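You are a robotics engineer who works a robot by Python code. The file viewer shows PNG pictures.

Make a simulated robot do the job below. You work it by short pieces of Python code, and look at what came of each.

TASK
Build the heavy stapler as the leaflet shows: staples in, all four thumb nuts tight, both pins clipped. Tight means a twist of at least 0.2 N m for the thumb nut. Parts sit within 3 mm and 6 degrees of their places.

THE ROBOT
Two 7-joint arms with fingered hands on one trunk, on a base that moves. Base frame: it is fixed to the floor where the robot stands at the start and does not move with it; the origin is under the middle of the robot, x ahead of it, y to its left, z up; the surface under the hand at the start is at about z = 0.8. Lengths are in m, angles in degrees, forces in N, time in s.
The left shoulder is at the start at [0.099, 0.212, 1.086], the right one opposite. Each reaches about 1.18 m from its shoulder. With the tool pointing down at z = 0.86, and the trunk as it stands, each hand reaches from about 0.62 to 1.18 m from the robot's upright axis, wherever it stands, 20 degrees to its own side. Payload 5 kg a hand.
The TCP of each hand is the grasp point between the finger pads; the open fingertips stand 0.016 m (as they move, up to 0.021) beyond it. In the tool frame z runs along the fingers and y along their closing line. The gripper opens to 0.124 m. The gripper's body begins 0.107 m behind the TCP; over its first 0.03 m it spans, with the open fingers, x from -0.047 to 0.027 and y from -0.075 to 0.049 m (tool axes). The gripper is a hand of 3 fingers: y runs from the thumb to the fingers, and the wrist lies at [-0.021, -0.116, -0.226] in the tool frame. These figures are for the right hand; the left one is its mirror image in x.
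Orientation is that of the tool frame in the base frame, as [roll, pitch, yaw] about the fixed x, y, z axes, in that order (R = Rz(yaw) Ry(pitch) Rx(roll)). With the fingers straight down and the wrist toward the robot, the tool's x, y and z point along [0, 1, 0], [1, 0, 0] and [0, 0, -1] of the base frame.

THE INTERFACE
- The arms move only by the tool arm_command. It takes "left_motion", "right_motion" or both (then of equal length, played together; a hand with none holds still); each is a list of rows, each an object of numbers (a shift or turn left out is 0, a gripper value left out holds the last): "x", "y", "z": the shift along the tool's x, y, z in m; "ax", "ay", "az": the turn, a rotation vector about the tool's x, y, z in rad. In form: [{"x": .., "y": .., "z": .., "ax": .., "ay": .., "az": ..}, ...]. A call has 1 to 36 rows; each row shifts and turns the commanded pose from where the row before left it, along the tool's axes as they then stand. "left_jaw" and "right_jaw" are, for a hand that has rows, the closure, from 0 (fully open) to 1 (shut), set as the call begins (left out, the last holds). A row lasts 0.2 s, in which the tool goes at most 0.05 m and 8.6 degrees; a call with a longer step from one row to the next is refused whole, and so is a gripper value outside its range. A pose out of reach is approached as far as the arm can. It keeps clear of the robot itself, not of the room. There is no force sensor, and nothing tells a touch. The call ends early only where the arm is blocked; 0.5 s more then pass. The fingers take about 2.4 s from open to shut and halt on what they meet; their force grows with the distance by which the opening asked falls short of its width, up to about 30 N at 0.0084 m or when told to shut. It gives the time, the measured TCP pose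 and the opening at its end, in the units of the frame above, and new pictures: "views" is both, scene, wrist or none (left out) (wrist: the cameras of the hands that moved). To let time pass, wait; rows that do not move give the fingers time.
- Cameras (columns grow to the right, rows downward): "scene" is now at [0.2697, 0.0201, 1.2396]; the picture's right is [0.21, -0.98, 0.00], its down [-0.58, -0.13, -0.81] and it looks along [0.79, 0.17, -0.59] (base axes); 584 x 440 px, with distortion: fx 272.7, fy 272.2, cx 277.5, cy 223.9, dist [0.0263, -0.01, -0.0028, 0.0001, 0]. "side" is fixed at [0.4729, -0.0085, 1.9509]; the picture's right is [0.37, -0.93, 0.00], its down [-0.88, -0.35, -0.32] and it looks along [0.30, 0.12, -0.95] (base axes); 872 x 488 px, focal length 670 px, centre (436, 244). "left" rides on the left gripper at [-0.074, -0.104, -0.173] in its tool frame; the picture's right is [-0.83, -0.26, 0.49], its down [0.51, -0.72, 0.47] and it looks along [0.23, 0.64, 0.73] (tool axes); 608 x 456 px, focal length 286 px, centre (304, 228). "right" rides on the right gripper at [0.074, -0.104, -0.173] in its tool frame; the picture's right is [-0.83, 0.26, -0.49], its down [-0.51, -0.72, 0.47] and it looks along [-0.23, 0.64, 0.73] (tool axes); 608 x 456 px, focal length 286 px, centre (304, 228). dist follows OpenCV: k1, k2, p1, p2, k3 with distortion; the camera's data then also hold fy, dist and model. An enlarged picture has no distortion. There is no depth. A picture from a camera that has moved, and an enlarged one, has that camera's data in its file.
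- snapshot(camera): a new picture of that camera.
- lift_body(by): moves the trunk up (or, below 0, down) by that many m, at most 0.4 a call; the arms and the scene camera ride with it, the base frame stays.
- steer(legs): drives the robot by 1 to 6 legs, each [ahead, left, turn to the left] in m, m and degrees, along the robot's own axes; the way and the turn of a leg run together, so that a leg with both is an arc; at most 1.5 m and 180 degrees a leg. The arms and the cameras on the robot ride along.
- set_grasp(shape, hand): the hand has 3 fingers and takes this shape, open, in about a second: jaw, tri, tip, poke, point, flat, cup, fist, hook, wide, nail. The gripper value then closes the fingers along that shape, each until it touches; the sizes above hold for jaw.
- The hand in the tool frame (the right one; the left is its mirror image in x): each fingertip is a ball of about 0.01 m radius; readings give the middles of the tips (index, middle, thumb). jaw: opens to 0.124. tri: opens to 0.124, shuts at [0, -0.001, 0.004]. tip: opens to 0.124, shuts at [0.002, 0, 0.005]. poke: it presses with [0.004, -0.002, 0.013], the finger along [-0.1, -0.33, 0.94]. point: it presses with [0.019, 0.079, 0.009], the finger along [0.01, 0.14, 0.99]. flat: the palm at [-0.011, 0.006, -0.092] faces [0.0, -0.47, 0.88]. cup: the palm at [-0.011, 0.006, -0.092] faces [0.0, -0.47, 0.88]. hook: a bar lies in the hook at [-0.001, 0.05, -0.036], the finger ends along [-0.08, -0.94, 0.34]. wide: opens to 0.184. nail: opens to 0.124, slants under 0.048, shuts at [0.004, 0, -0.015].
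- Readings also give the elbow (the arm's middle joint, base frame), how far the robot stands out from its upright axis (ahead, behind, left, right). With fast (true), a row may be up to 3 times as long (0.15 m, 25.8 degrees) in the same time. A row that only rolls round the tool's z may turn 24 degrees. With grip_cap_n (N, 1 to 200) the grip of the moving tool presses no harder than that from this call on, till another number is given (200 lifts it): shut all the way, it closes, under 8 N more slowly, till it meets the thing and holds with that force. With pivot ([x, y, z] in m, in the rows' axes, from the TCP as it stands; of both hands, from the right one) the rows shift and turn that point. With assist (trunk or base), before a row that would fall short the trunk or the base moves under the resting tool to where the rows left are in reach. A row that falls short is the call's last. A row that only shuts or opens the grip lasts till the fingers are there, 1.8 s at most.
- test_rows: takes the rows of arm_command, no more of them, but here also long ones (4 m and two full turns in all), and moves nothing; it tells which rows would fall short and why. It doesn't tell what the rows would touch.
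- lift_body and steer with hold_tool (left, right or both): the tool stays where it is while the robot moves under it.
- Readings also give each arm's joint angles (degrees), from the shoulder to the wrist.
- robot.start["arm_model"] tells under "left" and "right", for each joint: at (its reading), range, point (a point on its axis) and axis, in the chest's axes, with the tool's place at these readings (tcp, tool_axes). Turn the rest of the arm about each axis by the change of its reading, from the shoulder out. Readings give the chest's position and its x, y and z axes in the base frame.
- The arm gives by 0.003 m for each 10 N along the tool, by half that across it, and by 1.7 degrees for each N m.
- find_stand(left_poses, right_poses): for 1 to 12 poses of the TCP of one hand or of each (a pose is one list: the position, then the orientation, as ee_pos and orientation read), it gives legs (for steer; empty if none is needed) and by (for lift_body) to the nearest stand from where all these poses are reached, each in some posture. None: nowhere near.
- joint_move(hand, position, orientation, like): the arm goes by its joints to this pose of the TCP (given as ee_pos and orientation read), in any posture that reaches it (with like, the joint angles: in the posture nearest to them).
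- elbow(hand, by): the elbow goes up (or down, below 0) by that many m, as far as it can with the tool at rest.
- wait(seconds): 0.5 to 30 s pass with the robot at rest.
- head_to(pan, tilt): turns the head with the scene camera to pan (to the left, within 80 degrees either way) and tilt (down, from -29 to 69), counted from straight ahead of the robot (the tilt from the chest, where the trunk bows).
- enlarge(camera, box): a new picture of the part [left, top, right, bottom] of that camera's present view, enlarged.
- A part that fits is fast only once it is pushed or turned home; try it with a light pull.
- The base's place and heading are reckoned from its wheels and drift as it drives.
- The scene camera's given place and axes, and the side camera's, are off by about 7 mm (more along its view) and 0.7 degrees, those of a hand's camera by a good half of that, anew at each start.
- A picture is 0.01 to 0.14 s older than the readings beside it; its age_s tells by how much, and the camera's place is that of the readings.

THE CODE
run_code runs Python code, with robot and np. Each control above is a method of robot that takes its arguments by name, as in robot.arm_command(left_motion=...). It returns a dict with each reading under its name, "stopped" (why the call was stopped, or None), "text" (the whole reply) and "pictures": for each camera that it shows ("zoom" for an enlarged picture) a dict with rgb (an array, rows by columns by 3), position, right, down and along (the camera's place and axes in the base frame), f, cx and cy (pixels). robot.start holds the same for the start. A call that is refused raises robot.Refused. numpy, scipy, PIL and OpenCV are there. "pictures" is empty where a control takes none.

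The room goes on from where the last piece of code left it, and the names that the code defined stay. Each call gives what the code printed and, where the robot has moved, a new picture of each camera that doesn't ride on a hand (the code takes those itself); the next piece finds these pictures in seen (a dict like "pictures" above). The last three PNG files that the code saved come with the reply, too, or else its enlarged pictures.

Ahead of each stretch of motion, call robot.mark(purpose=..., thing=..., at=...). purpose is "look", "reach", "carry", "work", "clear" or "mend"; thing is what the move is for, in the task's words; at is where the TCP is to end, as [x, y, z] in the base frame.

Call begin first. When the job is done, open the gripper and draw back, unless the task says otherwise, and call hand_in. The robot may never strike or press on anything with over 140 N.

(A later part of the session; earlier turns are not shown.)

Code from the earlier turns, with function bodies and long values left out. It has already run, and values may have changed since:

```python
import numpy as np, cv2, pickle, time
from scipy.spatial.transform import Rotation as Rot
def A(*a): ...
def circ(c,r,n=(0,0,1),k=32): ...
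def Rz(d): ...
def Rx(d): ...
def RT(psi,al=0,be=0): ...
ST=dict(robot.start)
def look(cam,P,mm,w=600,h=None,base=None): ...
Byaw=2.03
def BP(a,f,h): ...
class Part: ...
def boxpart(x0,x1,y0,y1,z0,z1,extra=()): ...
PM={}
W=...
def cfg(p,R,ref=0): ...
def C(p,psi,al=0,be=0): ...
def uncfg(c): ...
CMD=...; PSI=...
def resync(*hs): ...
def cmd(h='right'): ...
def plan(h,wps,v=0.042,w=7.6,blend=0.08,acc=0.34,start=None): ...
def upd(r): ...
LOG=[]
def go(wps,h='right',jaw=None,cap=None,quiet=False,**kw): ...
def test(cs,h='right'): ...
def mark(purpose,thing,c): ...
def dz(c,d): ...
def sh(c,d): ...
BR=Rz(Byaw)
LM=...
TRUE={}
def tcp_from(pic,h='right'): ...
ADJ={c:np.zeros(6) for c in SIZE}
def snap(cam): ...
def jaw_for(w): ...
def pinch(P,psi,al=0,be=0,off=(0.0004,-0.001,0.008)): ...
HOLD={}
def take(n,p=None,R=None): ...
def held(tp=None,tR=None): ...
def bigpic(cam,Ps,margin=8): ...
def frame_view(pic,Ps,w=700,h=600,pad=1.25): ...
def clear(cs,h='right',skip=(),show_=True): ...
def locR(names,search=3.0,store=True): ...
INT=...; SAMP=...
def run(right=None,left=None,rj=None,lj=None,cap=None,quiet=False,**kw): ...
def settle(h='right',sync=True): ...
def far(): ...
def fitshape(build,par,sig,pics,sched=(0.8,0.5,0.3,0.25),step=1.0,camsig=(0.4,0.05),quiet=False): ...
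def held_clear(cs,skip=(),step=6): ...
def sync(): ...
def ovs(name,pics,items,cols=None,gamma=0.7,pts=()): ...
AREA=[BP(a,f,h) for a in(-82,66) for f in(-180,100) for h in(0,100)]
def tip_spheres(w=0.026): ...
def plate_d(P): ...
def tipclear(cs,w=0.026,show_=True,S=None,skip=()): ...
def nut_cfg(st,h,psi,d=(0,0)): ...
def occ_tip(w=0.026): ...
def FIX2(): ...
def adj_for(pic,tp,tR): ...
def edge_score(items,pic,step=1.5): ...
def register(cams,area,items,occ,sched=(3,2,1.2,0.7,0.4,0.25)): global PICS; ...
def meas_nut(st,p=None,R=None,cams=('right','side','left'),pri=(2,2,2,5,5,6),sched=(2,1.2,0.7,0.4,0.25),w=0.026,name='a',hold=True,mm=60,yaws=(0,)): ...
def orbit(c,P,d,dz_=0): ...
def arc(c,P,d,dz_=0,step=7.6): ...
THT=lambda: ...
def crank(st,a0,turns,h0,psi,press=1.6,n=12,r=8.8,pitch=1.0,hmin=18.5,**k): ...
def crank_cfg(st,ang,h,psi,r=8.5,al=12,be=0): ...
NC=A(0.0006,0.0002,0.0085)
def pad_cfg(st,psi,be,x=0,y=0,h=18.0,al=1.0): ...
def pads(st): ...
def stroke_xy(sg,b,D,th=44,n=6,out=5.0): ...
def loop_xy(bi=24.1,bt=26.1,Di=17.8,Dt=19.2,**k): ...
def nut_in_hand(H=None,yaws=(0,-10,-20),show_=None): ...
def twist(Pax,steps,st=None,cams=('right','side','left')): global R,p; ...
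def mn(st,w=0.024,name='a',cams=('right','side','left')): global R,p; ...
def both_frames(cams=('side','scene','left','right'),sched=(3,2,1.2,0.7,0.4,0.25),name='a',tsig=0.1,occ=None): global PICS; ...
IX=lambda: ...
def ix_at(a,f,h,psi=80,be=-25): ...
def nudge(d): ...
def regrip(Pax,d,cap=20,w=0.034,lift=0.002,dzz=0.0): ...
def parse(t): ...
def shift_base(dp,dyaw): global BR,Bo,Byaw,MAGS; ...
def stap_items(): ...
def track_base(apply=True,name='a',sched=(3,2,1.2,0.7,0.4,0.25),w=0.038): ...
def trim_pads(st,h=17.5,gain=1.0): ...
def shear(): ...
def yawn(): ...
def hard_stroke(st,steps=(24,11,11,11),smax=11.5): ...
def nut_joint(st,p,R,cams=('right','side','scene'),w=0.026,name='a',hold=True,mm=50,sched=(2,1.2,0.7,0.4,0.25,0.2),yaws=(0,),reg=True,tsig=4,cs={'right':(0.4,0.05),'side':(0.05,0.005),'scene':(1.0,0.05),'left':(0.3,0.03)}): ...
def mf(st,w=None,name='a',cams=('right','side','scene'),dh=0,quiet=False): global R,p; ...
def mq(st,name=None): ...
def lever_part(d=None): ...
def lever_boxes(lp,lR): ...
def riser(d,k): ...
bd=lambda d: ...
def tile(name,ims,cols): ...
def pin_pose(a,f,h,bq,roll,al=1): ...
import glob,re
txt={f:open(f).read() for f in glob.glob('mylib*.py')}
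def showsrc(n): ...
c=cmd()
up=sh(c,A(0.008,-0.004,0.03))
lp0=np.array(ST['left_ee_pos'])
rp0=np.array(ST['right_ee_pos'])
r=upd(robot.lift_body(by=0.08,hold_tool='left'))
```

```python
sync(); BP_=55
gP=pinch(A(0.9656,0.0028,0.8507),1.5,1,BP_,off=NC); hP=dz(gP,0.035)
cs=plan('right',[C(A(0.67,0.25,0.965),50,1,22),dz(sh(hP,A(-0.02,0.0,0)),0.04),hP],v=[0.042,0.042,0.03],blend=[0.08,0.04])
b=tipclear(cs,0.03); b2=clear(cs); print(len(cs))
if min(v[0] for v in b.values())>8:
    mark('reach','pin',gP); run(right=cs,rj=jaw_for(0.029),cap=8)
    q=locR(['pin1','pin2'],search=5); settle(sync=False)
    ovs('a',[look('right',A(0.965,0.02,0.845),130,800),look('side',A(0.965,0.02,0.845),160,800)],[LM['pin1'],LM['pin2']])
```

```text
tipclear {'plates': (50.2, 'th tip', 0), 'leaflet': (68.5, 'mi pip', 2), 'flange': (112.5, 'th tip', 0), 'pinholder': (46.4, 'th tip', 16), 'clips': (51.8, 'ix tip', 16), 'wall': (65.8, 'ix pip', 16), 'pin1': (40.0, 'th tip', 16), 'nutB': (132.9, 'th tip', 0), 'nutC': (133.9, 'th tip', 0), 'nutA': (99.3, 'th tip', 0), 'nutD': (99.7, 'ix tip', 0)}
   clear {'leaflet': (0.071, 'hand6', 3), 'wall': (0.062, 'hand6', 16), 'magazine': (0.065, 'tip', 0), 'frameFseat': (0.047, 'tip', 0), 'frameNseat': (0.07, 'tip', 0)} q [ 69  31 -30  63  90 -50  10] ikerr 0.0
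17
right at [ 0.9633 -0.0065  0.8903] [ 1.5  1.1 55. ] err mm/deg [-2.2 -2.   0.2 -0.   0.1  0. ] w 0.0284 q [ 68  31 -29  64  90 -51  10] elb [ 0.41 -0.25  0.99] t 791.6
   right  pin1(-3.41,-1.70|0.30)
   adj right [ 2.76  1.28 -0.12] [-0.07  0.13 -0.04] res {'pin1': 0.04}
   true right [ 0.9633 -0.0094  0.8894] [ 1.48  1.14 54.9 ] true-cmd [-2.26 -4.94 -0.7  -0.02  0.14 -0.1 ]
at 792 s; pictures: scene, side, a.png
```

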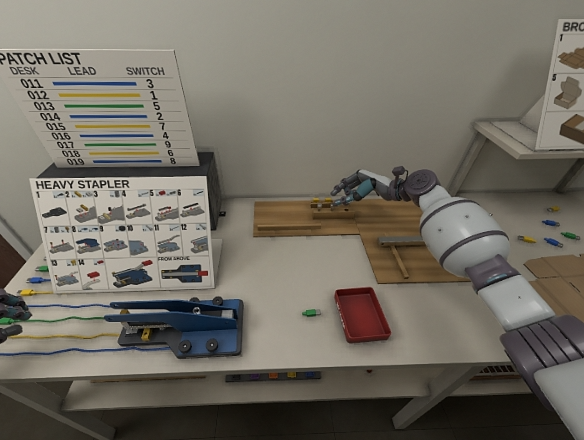

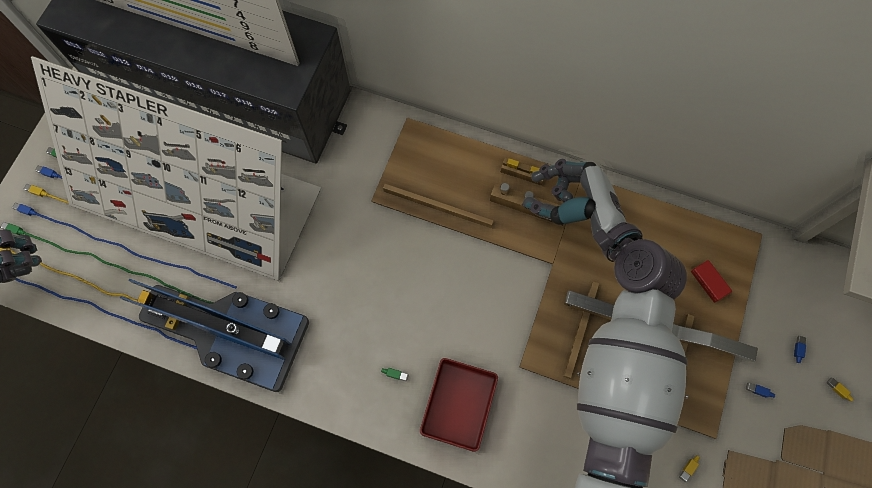

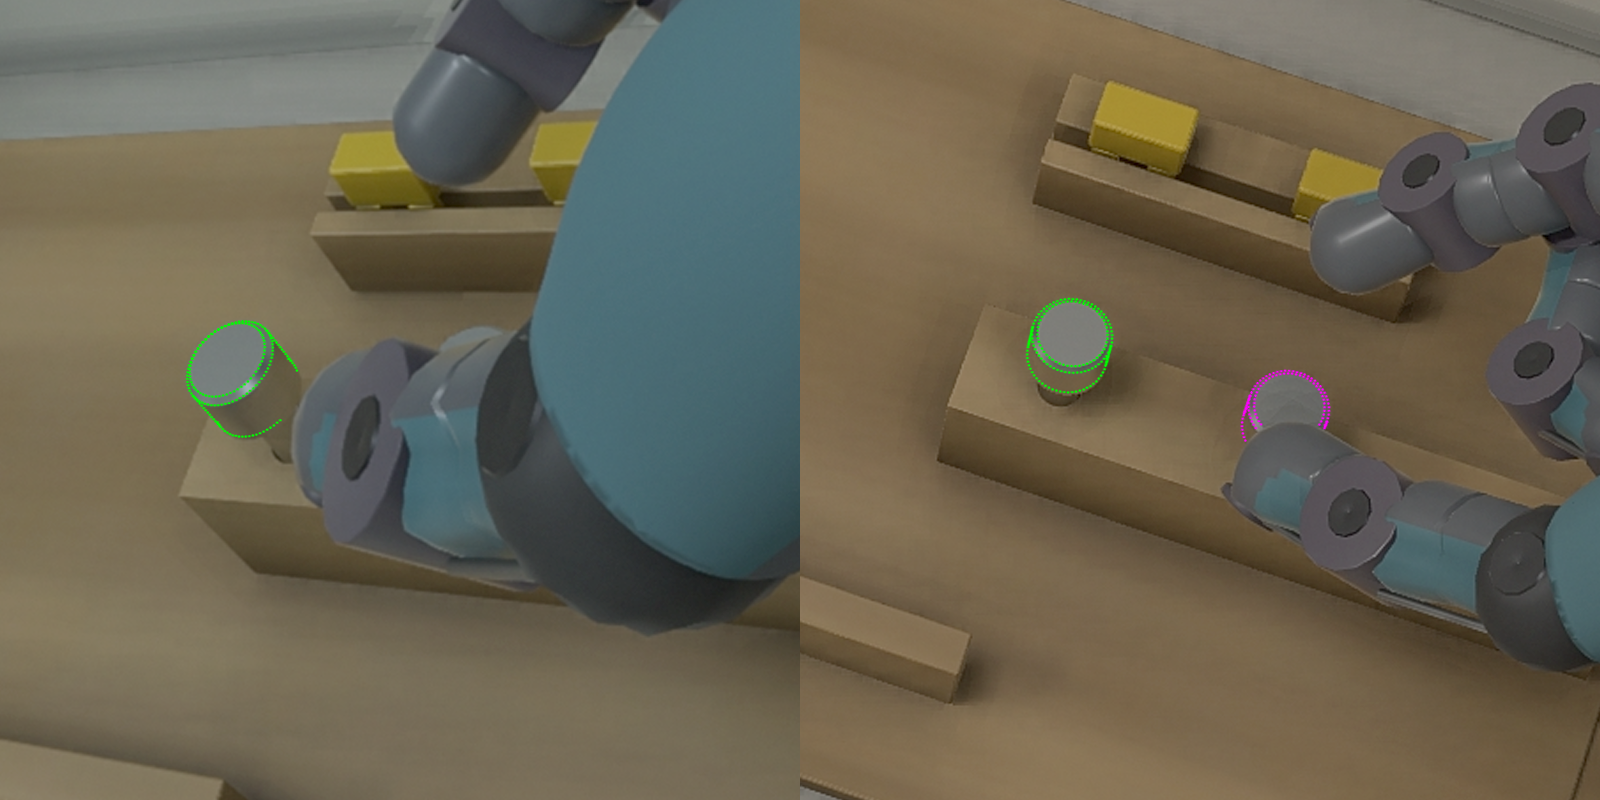

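```python
src='''
def cyl_part(segs,rings=()):
    """turned part along z: segs (r,z0,z1), rings (r,z)"""
    P=Part([circ((0,0,z),r) for r,z in rings]); P.C=[(A(0,0,0),r,z0,z1,A(0,0,1)) for r,z0,z1 in segs]; return P
def headp(): return Part([circ((0,0,0),7),circ((0,0,-1),8)])
'''
open('mylib17.py','a').write(src); exec(src)
ADJ['side']=np.zeros(6); occ_tip(0.029)
cn=[A(x,y,z) for x in(0.945,1.04) for y in(-0.07,0.075) for z in(0.8,0.858)]
PICS=[bigpic(c,cn) for c in('side','right','scene')]
def bdH(d):
    Q=Rz(d['r']); o=A(d['px'],d['py'],799.8)*1e-3; o2=A(d['cx'],d['cy'],799.8)*1e-3
    it=[(boxpart(-d['pw'],d['pw'],-d['pl'],0,0,d['ph']),o,Q)]
    it+=[(boxpart(*sorted((s*d['cs'],s*d['cw'])),-d['cl'],0,0,d['ch']),o2,Q) for s in(-1,1)]
    it+=[(boxpart(-d['kw'],d['kw'],-d['kl'],d['kl'],-d['kh'],0),A(d['k%dx'%k],d['k%dy'%k],d['kz'])*1e-3,Rz(d['k%dr'%k])) for k in(1,2)]
    it+=[(headp(),A(d['p%dx'%k],d['p%dy'%k],d['pz'])*1e-3,np.eye(3)) for k in(1,2)]
    return it
par=dict(r=1.6,px=963.7,py=67.5,pw=11.,pl=135.,ph=29.5,cx=1026.5,cy=67.,cs=2.2,cw=7.2,cl=77.,ch=19.5,kw=5.3,kl=9.6,kh=11.,kz=832.,k1x=1026.5,k1y=51.5,k1r=1.6,k2x=1027.5,k2y=7.3,k2r=1.6,p1x=964.3,p1y=48.,p2x=965.6,p2y=2.8,pz=855.7)
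sig={k:(0.5 if k in('r',) else 1.5 if k in('k1r','k2r') else 0.7 if k in('cs','cw','kw','kl','pw') else 2) for k in par}
o,adjs=fitshape(bdH,par,sig,PICS,sched=(2.5,2,1.2,0.7,0.4,0.25),step=0.8,camsig=[(0.05,0.005),(2.0,0.3),(2,0.2)])
for q,a in zip(PICS,adjs): q.adj=a
it=bdH(o); ovs('a',[frame_view(q,cn,800,640,0.9) for q in PICS],it,cols=2)
HO=o; ADJ['right']=adjs[1].copy(); TRUE['right']=tcp_from(PICS[1]); settle(sync=False)
```

```text
n 3608 inl 0.89 {'r': '1.52~0.06', 'px': '963.81~0.15', 'py': '67.83~0.13', 'pw': '12.04~0.04', 'pl': '135.00~2.00', 'ph': '29.95~0.09', 'cx': '1023.95~0.18', 'cy': '69.34~0.15', 'cs': '0.02~0.05', 'cw': '4.23~0.07', 'cl': '79.47~0.21', 'ch': '20.86~0.20', 'kw': '5.10~0.05', 'kl': '9.87~0.05', 'kh': '11.66~0.13', 'kz': '832.38~0.20', 'k1x': '1026.08~0.18', 'k1y': '51.42~0.13', 'k1r': '1.90~0.44', 'k2x': '1027.28~0.20', 'k2y': '7.40~0.14', 'k2r': '1.74~0.54', 'p1x': '964.33~0.15', 'p1y': '47.90~0.12', 'p2x': '965.61~0.16', 'p2y': '2.76~0.13', 'pz': '855.87~0.16'}
  cams [[0.0, -0.0, -0.0, 0.0, 0.0, 0.0], [0.48, -0.77, 1.57, -0.24, -0.1, 0.09], [0.82, -0.64, -0.05, 0.02, -0.07, -0.05]]
   true right [ 0.9641 -0.0088  0.8884] [ 1.59  0.89 54.97] true-cmd [-1.44 -4.28 -1.64  0.09 -0.11 -0.03]
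at 792 s; pictures: a.png
```

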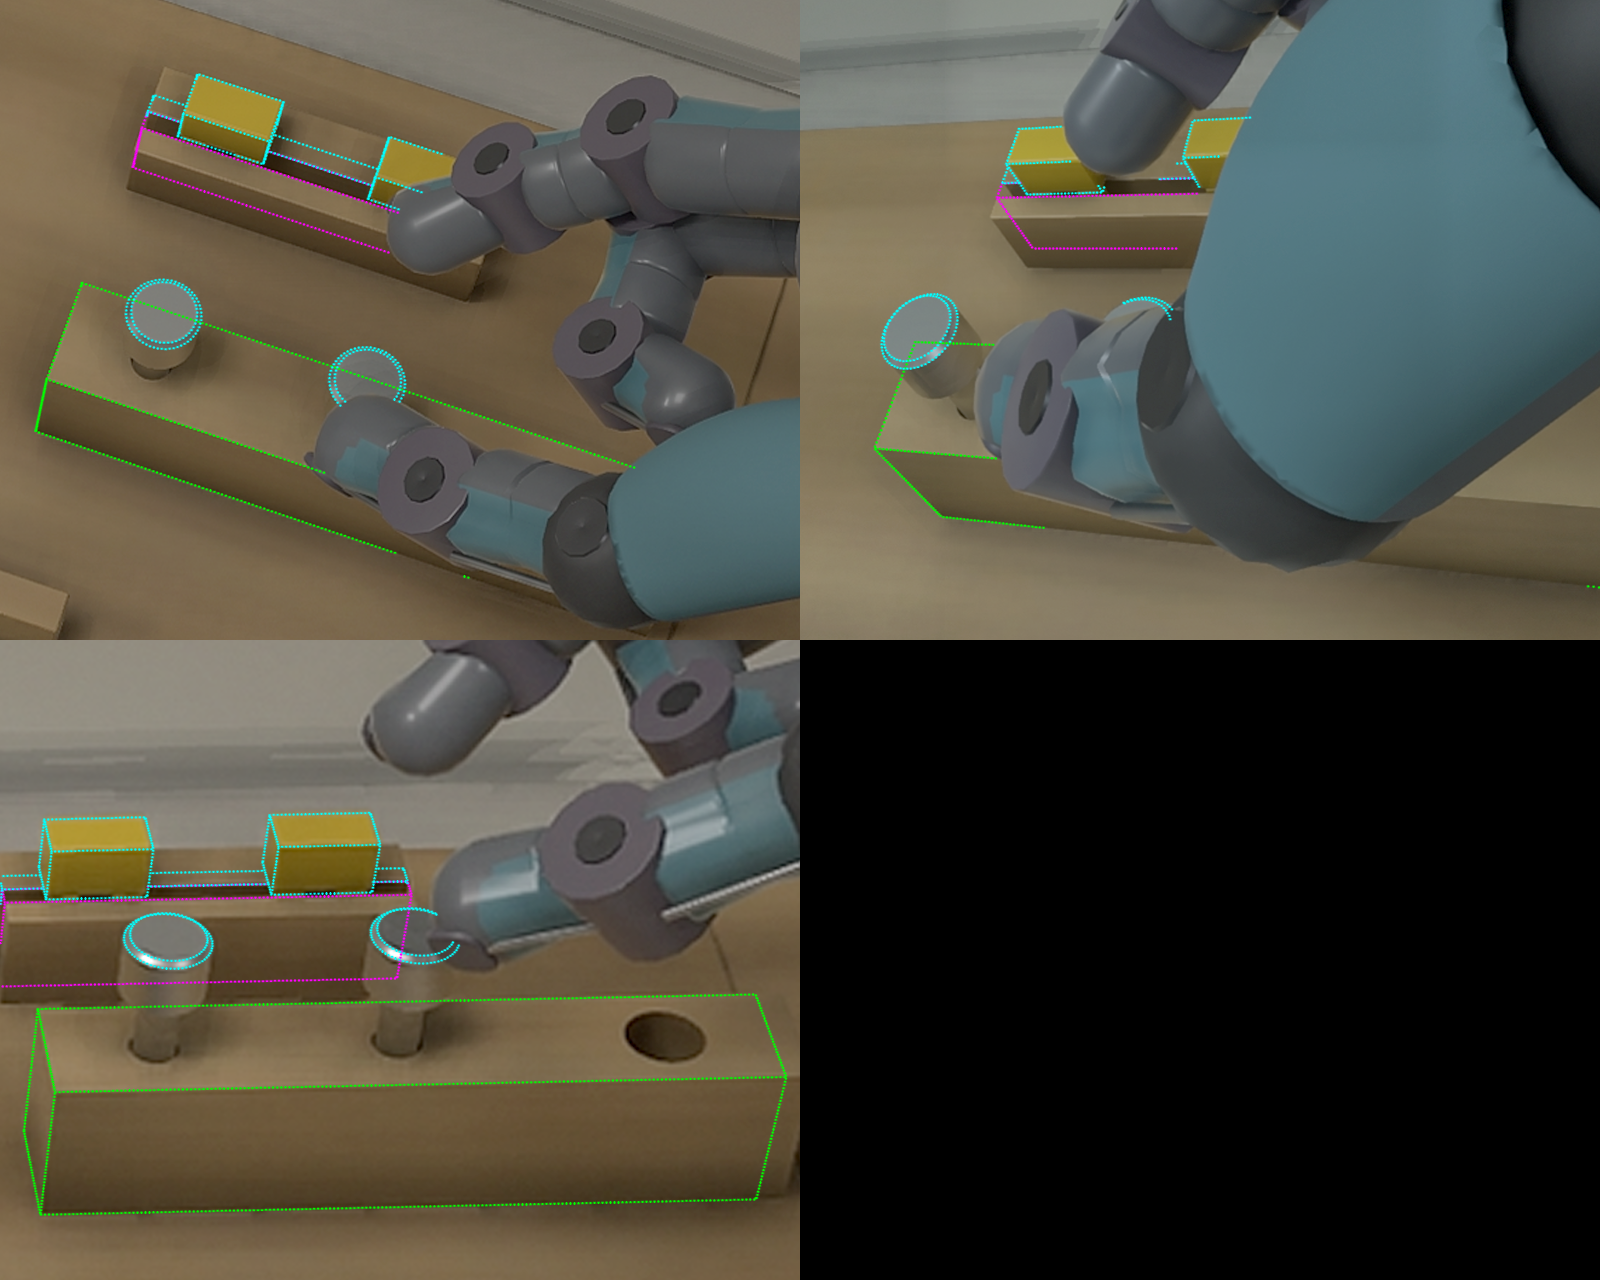

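```python
par2=dict(o); par2.update(cx=1025.3,cs=4.5,cw=9.5,ch=20.)
o,adjs=fitshape(bdH,par2,dict(cx=1,cy=1,cs=1,cw=1,cl=1,ch=1),PICS,sched=(2,1.2,0.7,0.4,0.25),step=0.8,camsig=(0.01,0.001)); HO=o
HI=bdH(HO); ovs('b',[frame_view(q,cn,530,500,0.9) for q in PICS],HI,cols=3)
PIN2=A(HO['p2x'],HO['p2y'],HO['pz'])*1e-3; PIN1=A(HO['p1x'],HO['p1y'],HO['pz'])*1e-3
sync(); gP=pinch(PIN2-A(0,0,0.005),1.5,1,BP_,off=NC)
go([dz(gP,0.02),gP],v=[0.015,0.01])
def locH(items,w,cams=('right',),name='a',P=None,mm=80):
    global PICS
    ADJ['right']=adj_for(snap('right'),*uncfg(cmd())); TRUE['right']=uncfg(cmd()); occ_tip(w)
    q=bigpic('right',cn); _,ad=fitshape(lambda d:items,{},{},[q],sched=(3,2,1.2,0.7,0.4,0.25),step=0.8,camsig=[(2.0,0.2)],quiet=True)
    q.adj=ad[0]; ADJ['right']=ad[0].copy(); TRUE['right']=tcp_from(q); print('   score',edge_score(items,q)); settle(sync=False); occ_tip(w)
    if name: ovs(name,[look(c,P,mm,530) for c in('right','side','scene')],items,cols=3)
locH(HI,0.029,P=PIN2-A(0,0,0.005))
print(np.round((PIN2-TRUE['right'][0]-TRUE['right'][1]@NC)@Rz(1.5)*1e3,1))
```

```text
n 4028 inl 0.87 {'cx': '1024.85~0.05', 'cy': '69.14~0.07', 'cs': '4.92~0.05', 'cw': '10.82~0.04', 'cl': '79.94~0.13', 'ch': '20.66~0.07'}
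  cams [[-0.0, -0.0, -0.0, 0.0, -0.0, -0.0], [-0.0, -0.0, 0.0, 0.0, -0.0, 0.0], [0.0, -0.0, -0.0, 0.0, 0.0, -0.0]]
right at [ 0.9654 -0.0016  0.8578] [ 1.4  1.1 55. ] err mm/deg [-0.1  3.   2.6 -0.1  0.1  0. ] w 0.0284 q [ 67  29 -28  60  90 -50   6] elb [ 0.41 -0.23  0.97] t 792.8
   score (np.float32(352.34375), np.int64(481))
   true right [ 0.9658 -0.0049  0.8558] [ 1.5   0.96 54.95] true-cmd [ 0.32 -0.37  0.51  0.   -0.04 -0.05]
[-0.3  0.4  4.5]
at 793 s; pictures: scene, side, b.png, a.png
```

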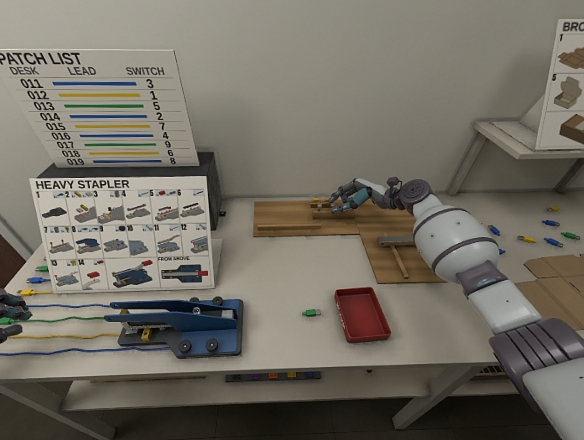

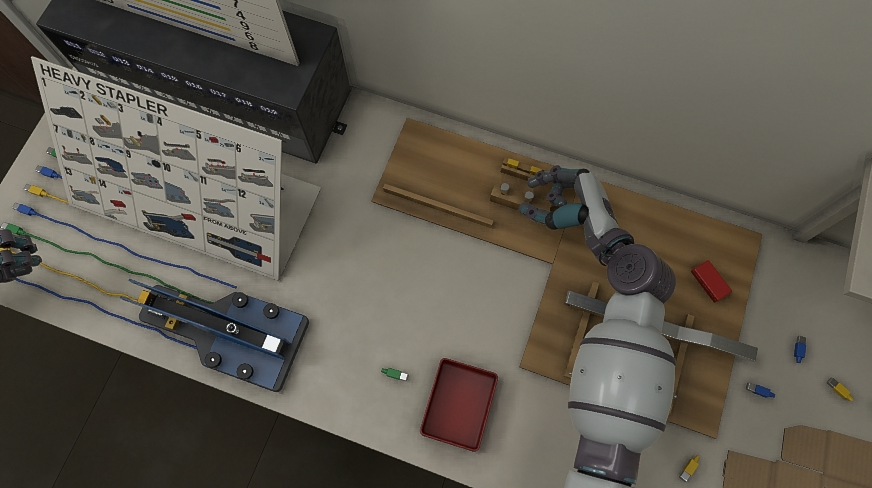

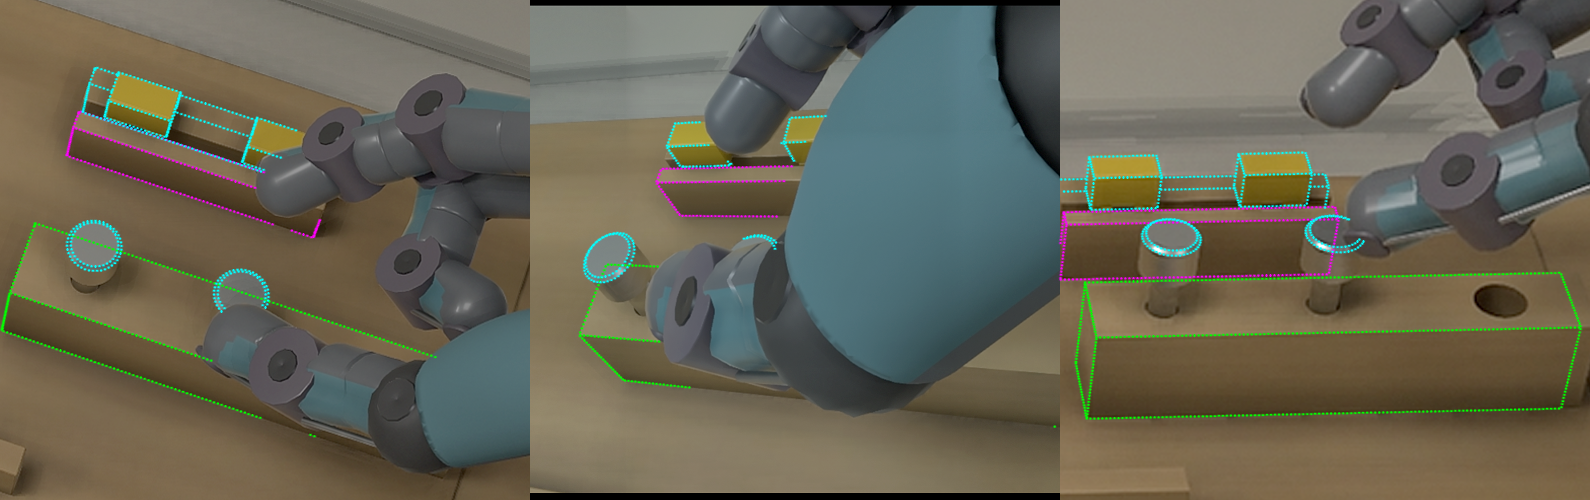

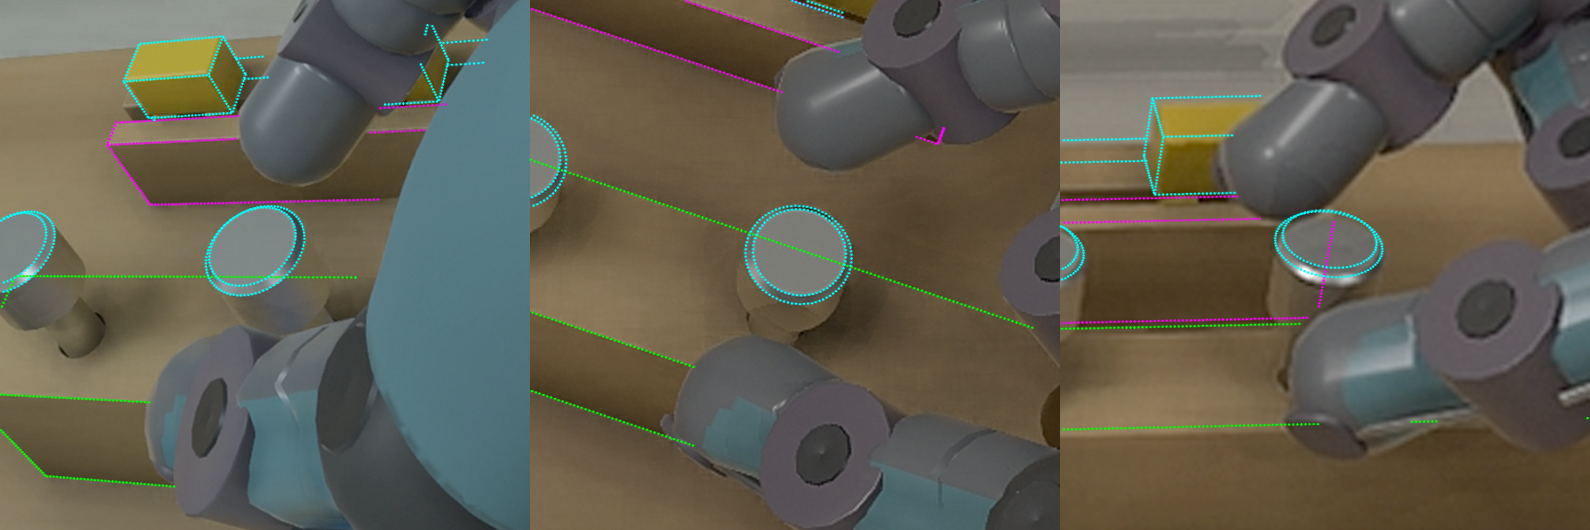

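```python
run(right=[cmd()]*4,rj=1.0,cap=12); print(np.round(np.array(ST['right_fingertips'])*1e3,1).tolist())
mark('carry','pin',pin_pose(-24,-155,35,-35,0))
c=cmd(); go([dz(c,0.03),dz(c,0.06)],v=[0.01,0.02])
ADJ['right']=adj_for(snap('right'),*uncfg(cmd())); TRUE['right']=uncfg(cmd())
Pp=PIN2+A(0,0,0.06-0.028)
ovs('a',[look(c,Pp,90,530,700) for c in('right','side','scene')],[],cols=3)
```

```text
right at [ 0.9653 -0.0016  0.8577] [ 1.5  1.1 54.9] err mm/deg [-0.2  3.   2.5  0.   0.1 -0.1] w 0.0099 q [ 67  29 -28  60  90 -50   6] elb [ 0.41 -0.23  0.97] t 794.6
[[3.5, 12.5, 5.0], [-13.2, -4.4, -67.5], [-0.2, -17.7, 3.1]]
right at [ 0.9651 -0.0023  0.9165] [ 1.5  1.1 54.9] err mm/deg [-0.4  2.2  1.3  0.   0.1 -0.1] w 0.0099 q [ 69  32 -30  66  89 -51  13] elb [ 0.41 -0.25  0.99] t 796.3
at 796 s; pictures: scene, side, a.png
```

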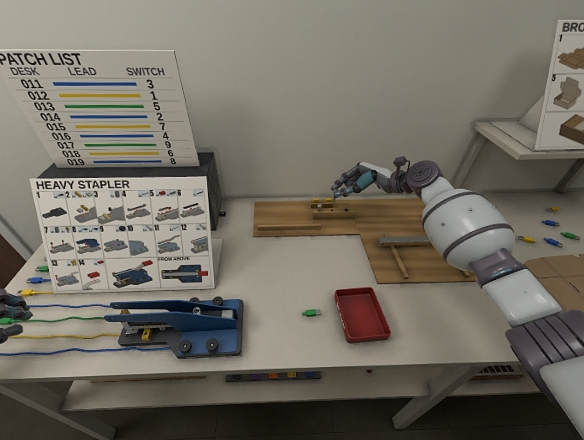

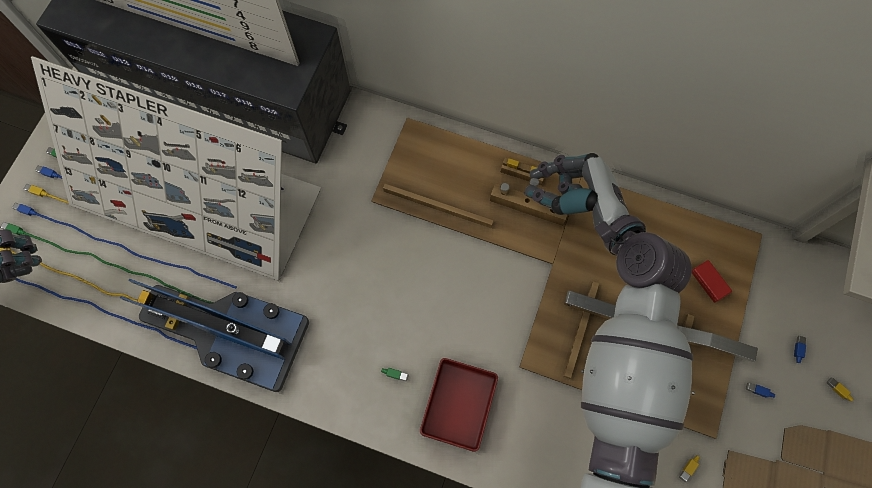

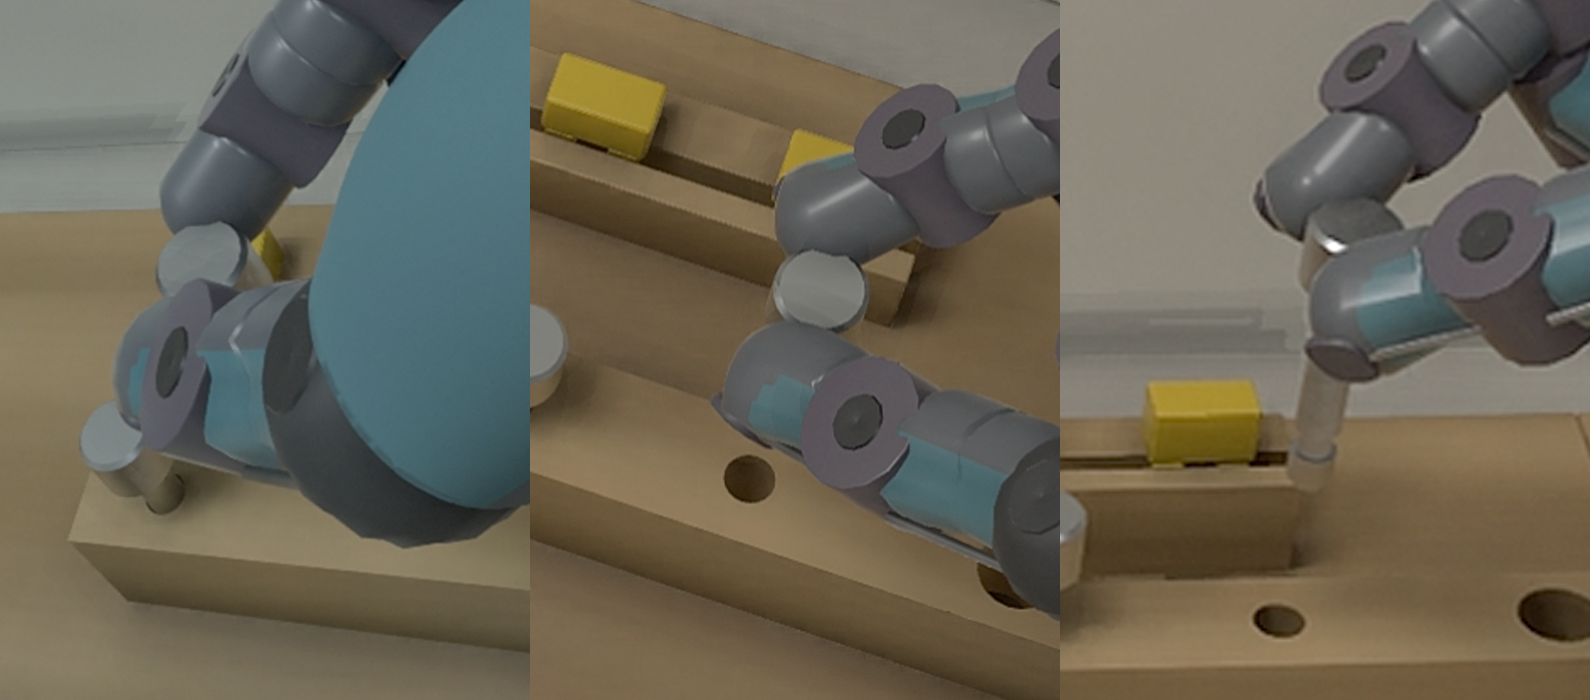

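```python
PD=dict(L=56.,hl=12.,r=4.,g0=5.,g1=8.5,gr=2.8,tr=3.0,tl=2.0)
def pin_part(d=None):
    """origin at the head's end face, z along the pin toward its tip"""
    d=dict(PD,**(d or {})); L=d['L']
    return cyl_part([(8,1,d['hl']-0.3),(d['r'],d['hl']+1,L-d['g1']),(d['r'],L-d['g0'],L-d['tl'])],[(7,0),(8,1),(8,d['hl']),(d['r'],L-d['g1']),(d['r'],L-d['g0']),(d['tr'],L)])
PM['pin']=pin_part()
CUR='pin2'; W['pin2']=(PIN2+A(0,-0.0,0.06)+Rz(1.5)@A(-0.0015,0,0),Rx(180)); take('pin2')
def pin_cfg(f,h,atip,psi=None,tilt=(0,0),roll=0):
    """tool pose with the held pin along +a, its tip at atip"""
    psi=Byaw+90 if psi is None else psi; ax=HOLD['R'][:,2]; want=BR@A(1,*np.radians(tilt)); want/=np.linalg.norm(want)
    tR=Rot.from_rotvec(BR[:,0]*np.radians(roll)).as_matrix()@RT(psi,1,np.degrees(np.arctan2(-ax[0],ax[2]))-90); v=tR@ax; q=np.cross(v,want); s=np.linalg.norm(q)
    if s>1e-9: tR=Rot.from_rotvec(q/s*np.arctan2(s,v@want)).as_matrix()@tR
    return cfg(BP(atip,f,h)-tR@(HOLD['p']+ax*PD['L']*1e-3),tR,psi)
far(); tgt=pin_cfg(-157,40,-26); print(np.round(tgt,4))
cs=plan('right',[C(A(0.85,0.02,0.955),18,1,38),C(A(0.50,0.24,0.93),85,1,-28),dz(tgt,0.025),tgt],v=[0.042,0.042,0.03,0.02],blend=[0.1,0.07,0.02])
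print(len(cs)); clear(cs); tipclear(cs,0.012); held_clear(cs); r=test(cs)
```

```text
[  0.4794   0.3047   0.8581  93.3355   0.9998 -35.0175]
22
   clear {'wall': (0.068, 'hand6', 0), 'magazine': (0.05, 'tip', 18), 'frameFseat': (0.066, 'tip', 16), 'frameNseat': (0.041, 'tip', 17)} q [ 63  34 -76 138  19 -67 -11] ikerr 0.0
   tipclear {'plates': (50.2, 'th tip', 20), 'leaflet': (188.7, 'ix tip', 21), 'flange': (27.3, 'th tip', 21), 'pinholder': (73.3, 'th tip', 0), 'clips': (83.1, 'ix tip', 0), 'wall': (76.8, 'mi mcp', 0), 'pin1': (56.6, 'ix tip', 0), 'nutB': (14.7, 'ix tip', 21), 'nutC': (49.3, 'ix dip', 21), 'nutA': (110.9, 'ix tip', 21), 'nutD': (126.0, 'ix tip', 21)}
   held clear {'table': (0.048, 21), 'magazine': (0.014, 19), 'frameFseat': (0.031, 18), 'frameNseat': (0.004, 18)}
22 rows: every row is in reach
right fingertips at the last pose, as now bent (base frame): [[0.474, 0.319, 0.856], [0.445, 0.3, 0.927], [0.478, 0.288, 0.859]]
at 796 s; pictures: scene, side
```

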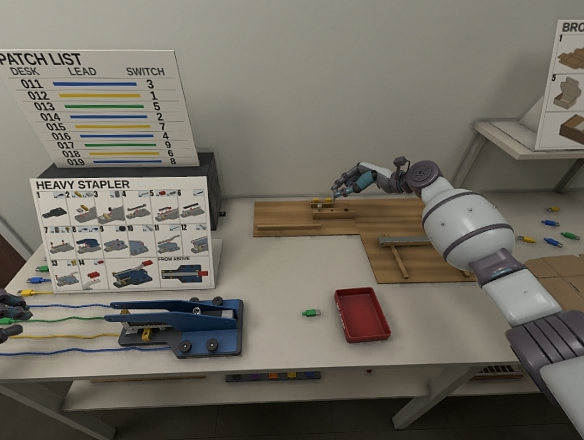

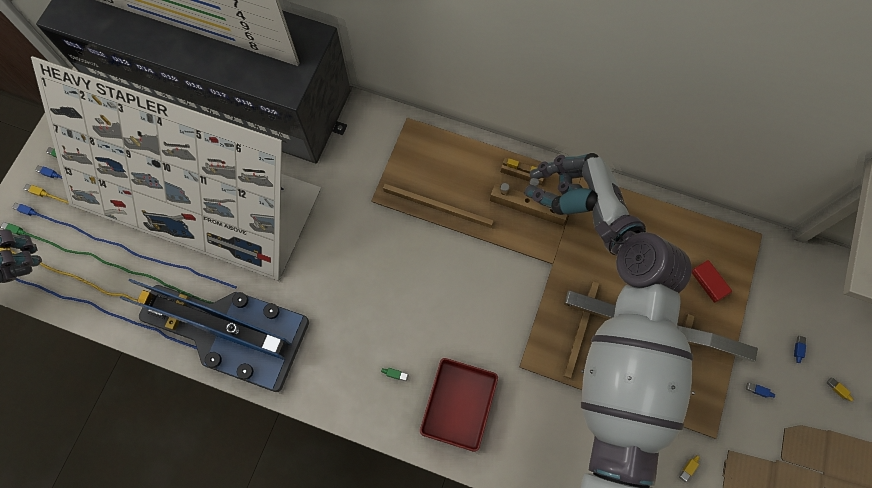

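```python
cs=plan('right',[C(A(0.85,0.02,0.955),18,1,38),C(A(0.48,0.225,0.925),86,1,-29),dz(sh(tgt,A(-0.002,-0.004,0)),0.022),tgt],v=[0.042,0.042,0.03,0.02],blend=[0.1,0.06,0.02])
held_clear(cs); run(right=cs)
RA=[BP(a,f,h) for a in(-75,20) for f in(-180,-50) for h in(0,75)]
register(('right','side','left','scene'),RA,stap_items(),lambda:occ_tip(0.012)); settle(sync=False)
p,R=held(); Pp=p+R@A(0,0,0.036)
ovs('a',[look(c,Pp,80,800,560) for c in('right','side','left','scene')],[(PM['pin'],p,R)]+FIX2()[:2],cols=2)
```

```text
held clear {'table': (0.048, 21), 'tray': (0.091, 10), 'magazine': (0.015, 21), 'frameFseat': (0.037, 21), 'frameNseat': (0.009, 21)}
right at [0.4969 0.2246 0.9222] [ 83.8   0.9 -26.4] err mm/deg [ 17.5 -80.1  64.   -9.5  -0.1   8.6] w 0.0089 q [ 66  41 -64 144  36 -73  -5] elb [ 0.36 -0.3   0.99] t 800.1
   reg  right 57/573 side 1051/2137 left 585/1615 scene 658/1638
   true right [0.4892 0.2639 0.8886] [ 88.63   0.91 -30.63] true-cmd [  9.79 -40.79  30.48  -4.7   -0.09   4.38]
at 800 s; pictures: scene, side, a.png
```

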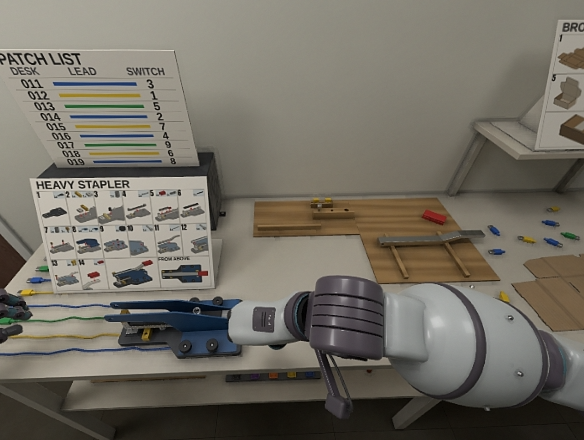

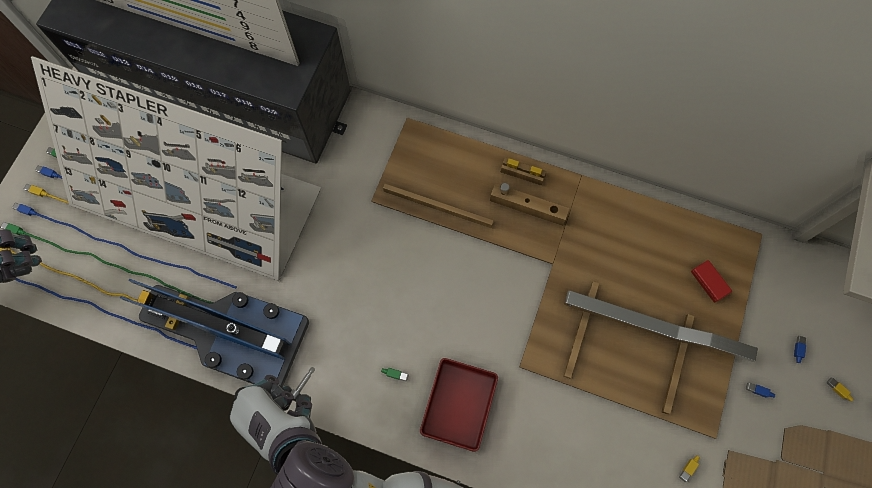

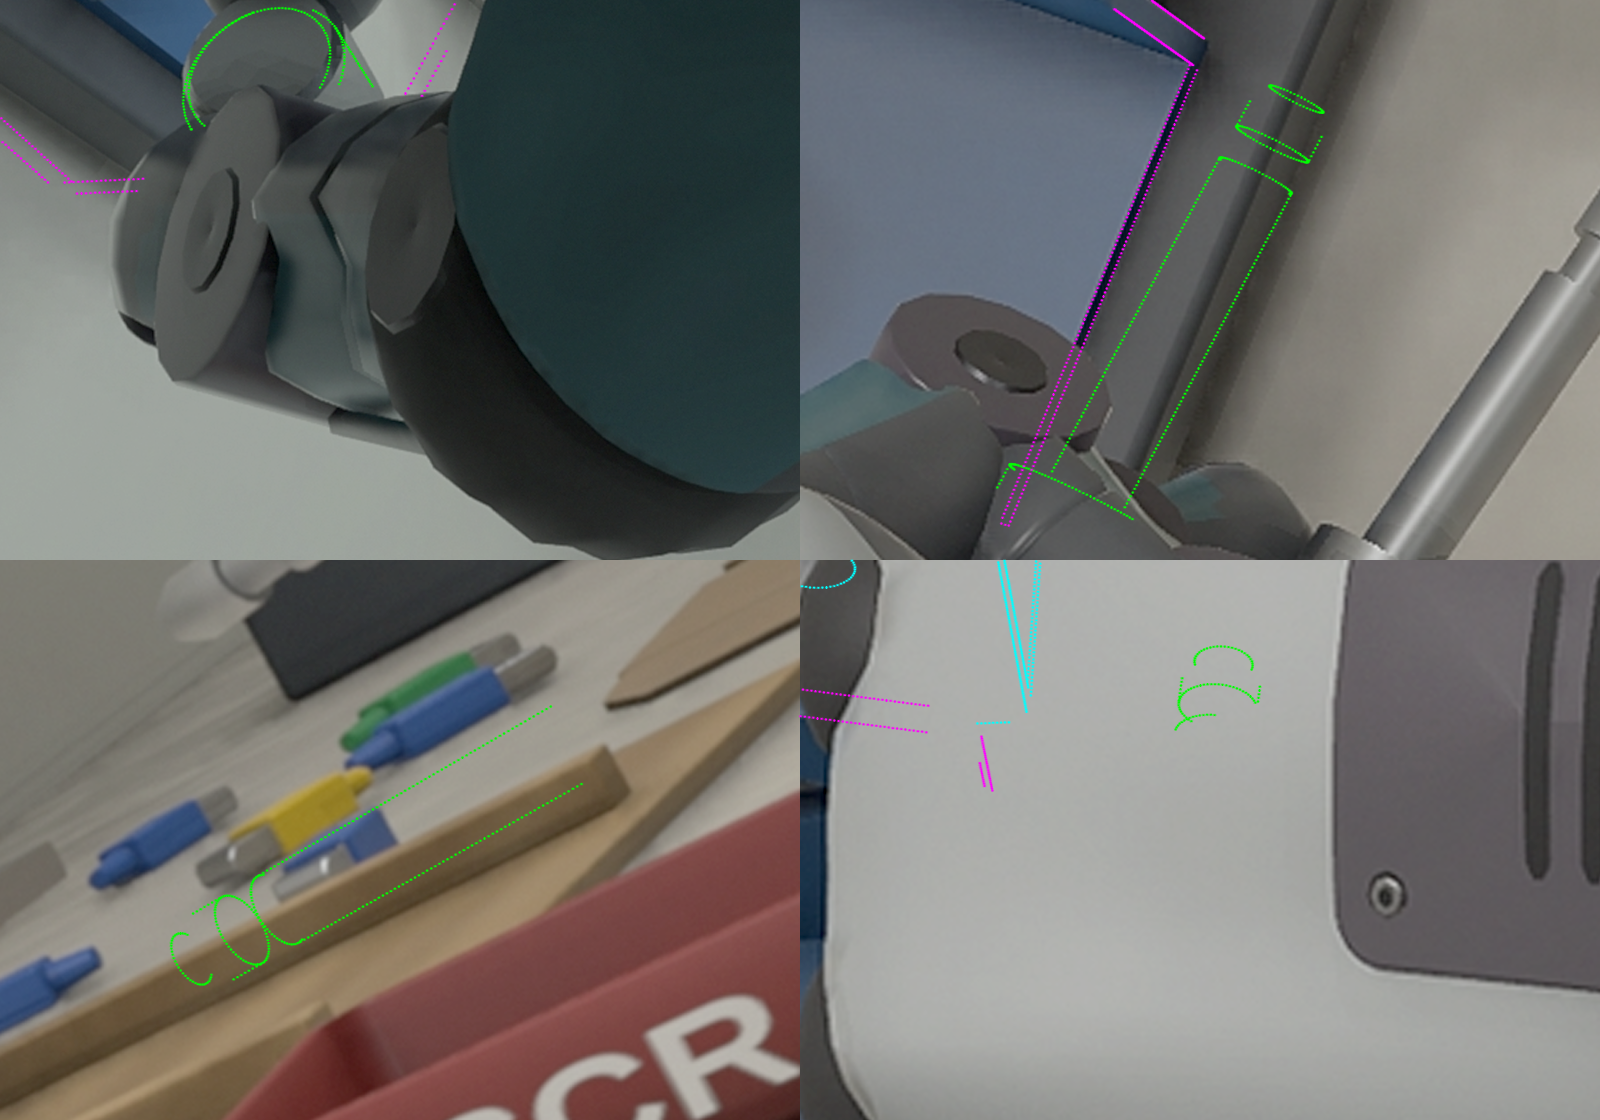

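```python
print(LOG[-1][:600]); print([l for l in LOG[-1].split('\n') if 'short' in l or 'row' in l])
resync('right'); PSI['right']=84; INT['right']=CMD['right']; SAMP.clear()
register(('right','side','left','scene'),RA,stap_items(),lambda:occ_tip(0.012)); settle(sync=False)
p,R=held(); Pp=p+R@A(0,0,0.036)
ovs('a',[look(c,Pp,70,800,700) for c in('side','left')],[(PM['pin'],p,R)]+FIX2()[:2],cols=2)
```

```text
t: 800.1
left_ee_pos: [0.5257, 0.7321, 0.8981]
left_orientation: [135.0, 0.2, 48.0]
left_gripper_width: 0.0188
left_shape: jaw
left_fingertips: [[-0.0083, 0.0185, 0.0053], [0.0148, 0.0197, 0.0055], [0.0001, -0.0198, 0.004]]
left_joint angles: [14.8, 23.9, 49.1, 101.8, 104.4, -85.3, -67.2]
left_elbow: [0.0445, 0.6263, 0.8447]
right_ee_pos: [0.4926, 0.2247, 0.9258]
right_orientation: [178.8, 26.2, 173.4]
right_gripper_width: 0.0089
right_shape: tip
right_fingertips: [[0.0029, 0.014, 0.0061], [-0.0127, -0.0013, -0.0711], [0.0012, -0.0159, 0.0033]]
right_joint angles: [66.4, 41.0, -64.5, 143.8, 35
['right hand out of reach, approached as far as the arm can: row 17 (row 17: joint 4 at its end (1 is at the shoulder); short by 0.005 m and 1.0 degrees)']
   reg  right 901/1493 side 1017/2046 left 581/1616 scene 817/1703
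   true right [0.4946 0.2241 0.9228] [ 83.73   0.98 -26.37] true-cmd [-2.26 -0.55  0.68 -0.11  0.05  0.01]
at 800 s; pictures: a.png
```

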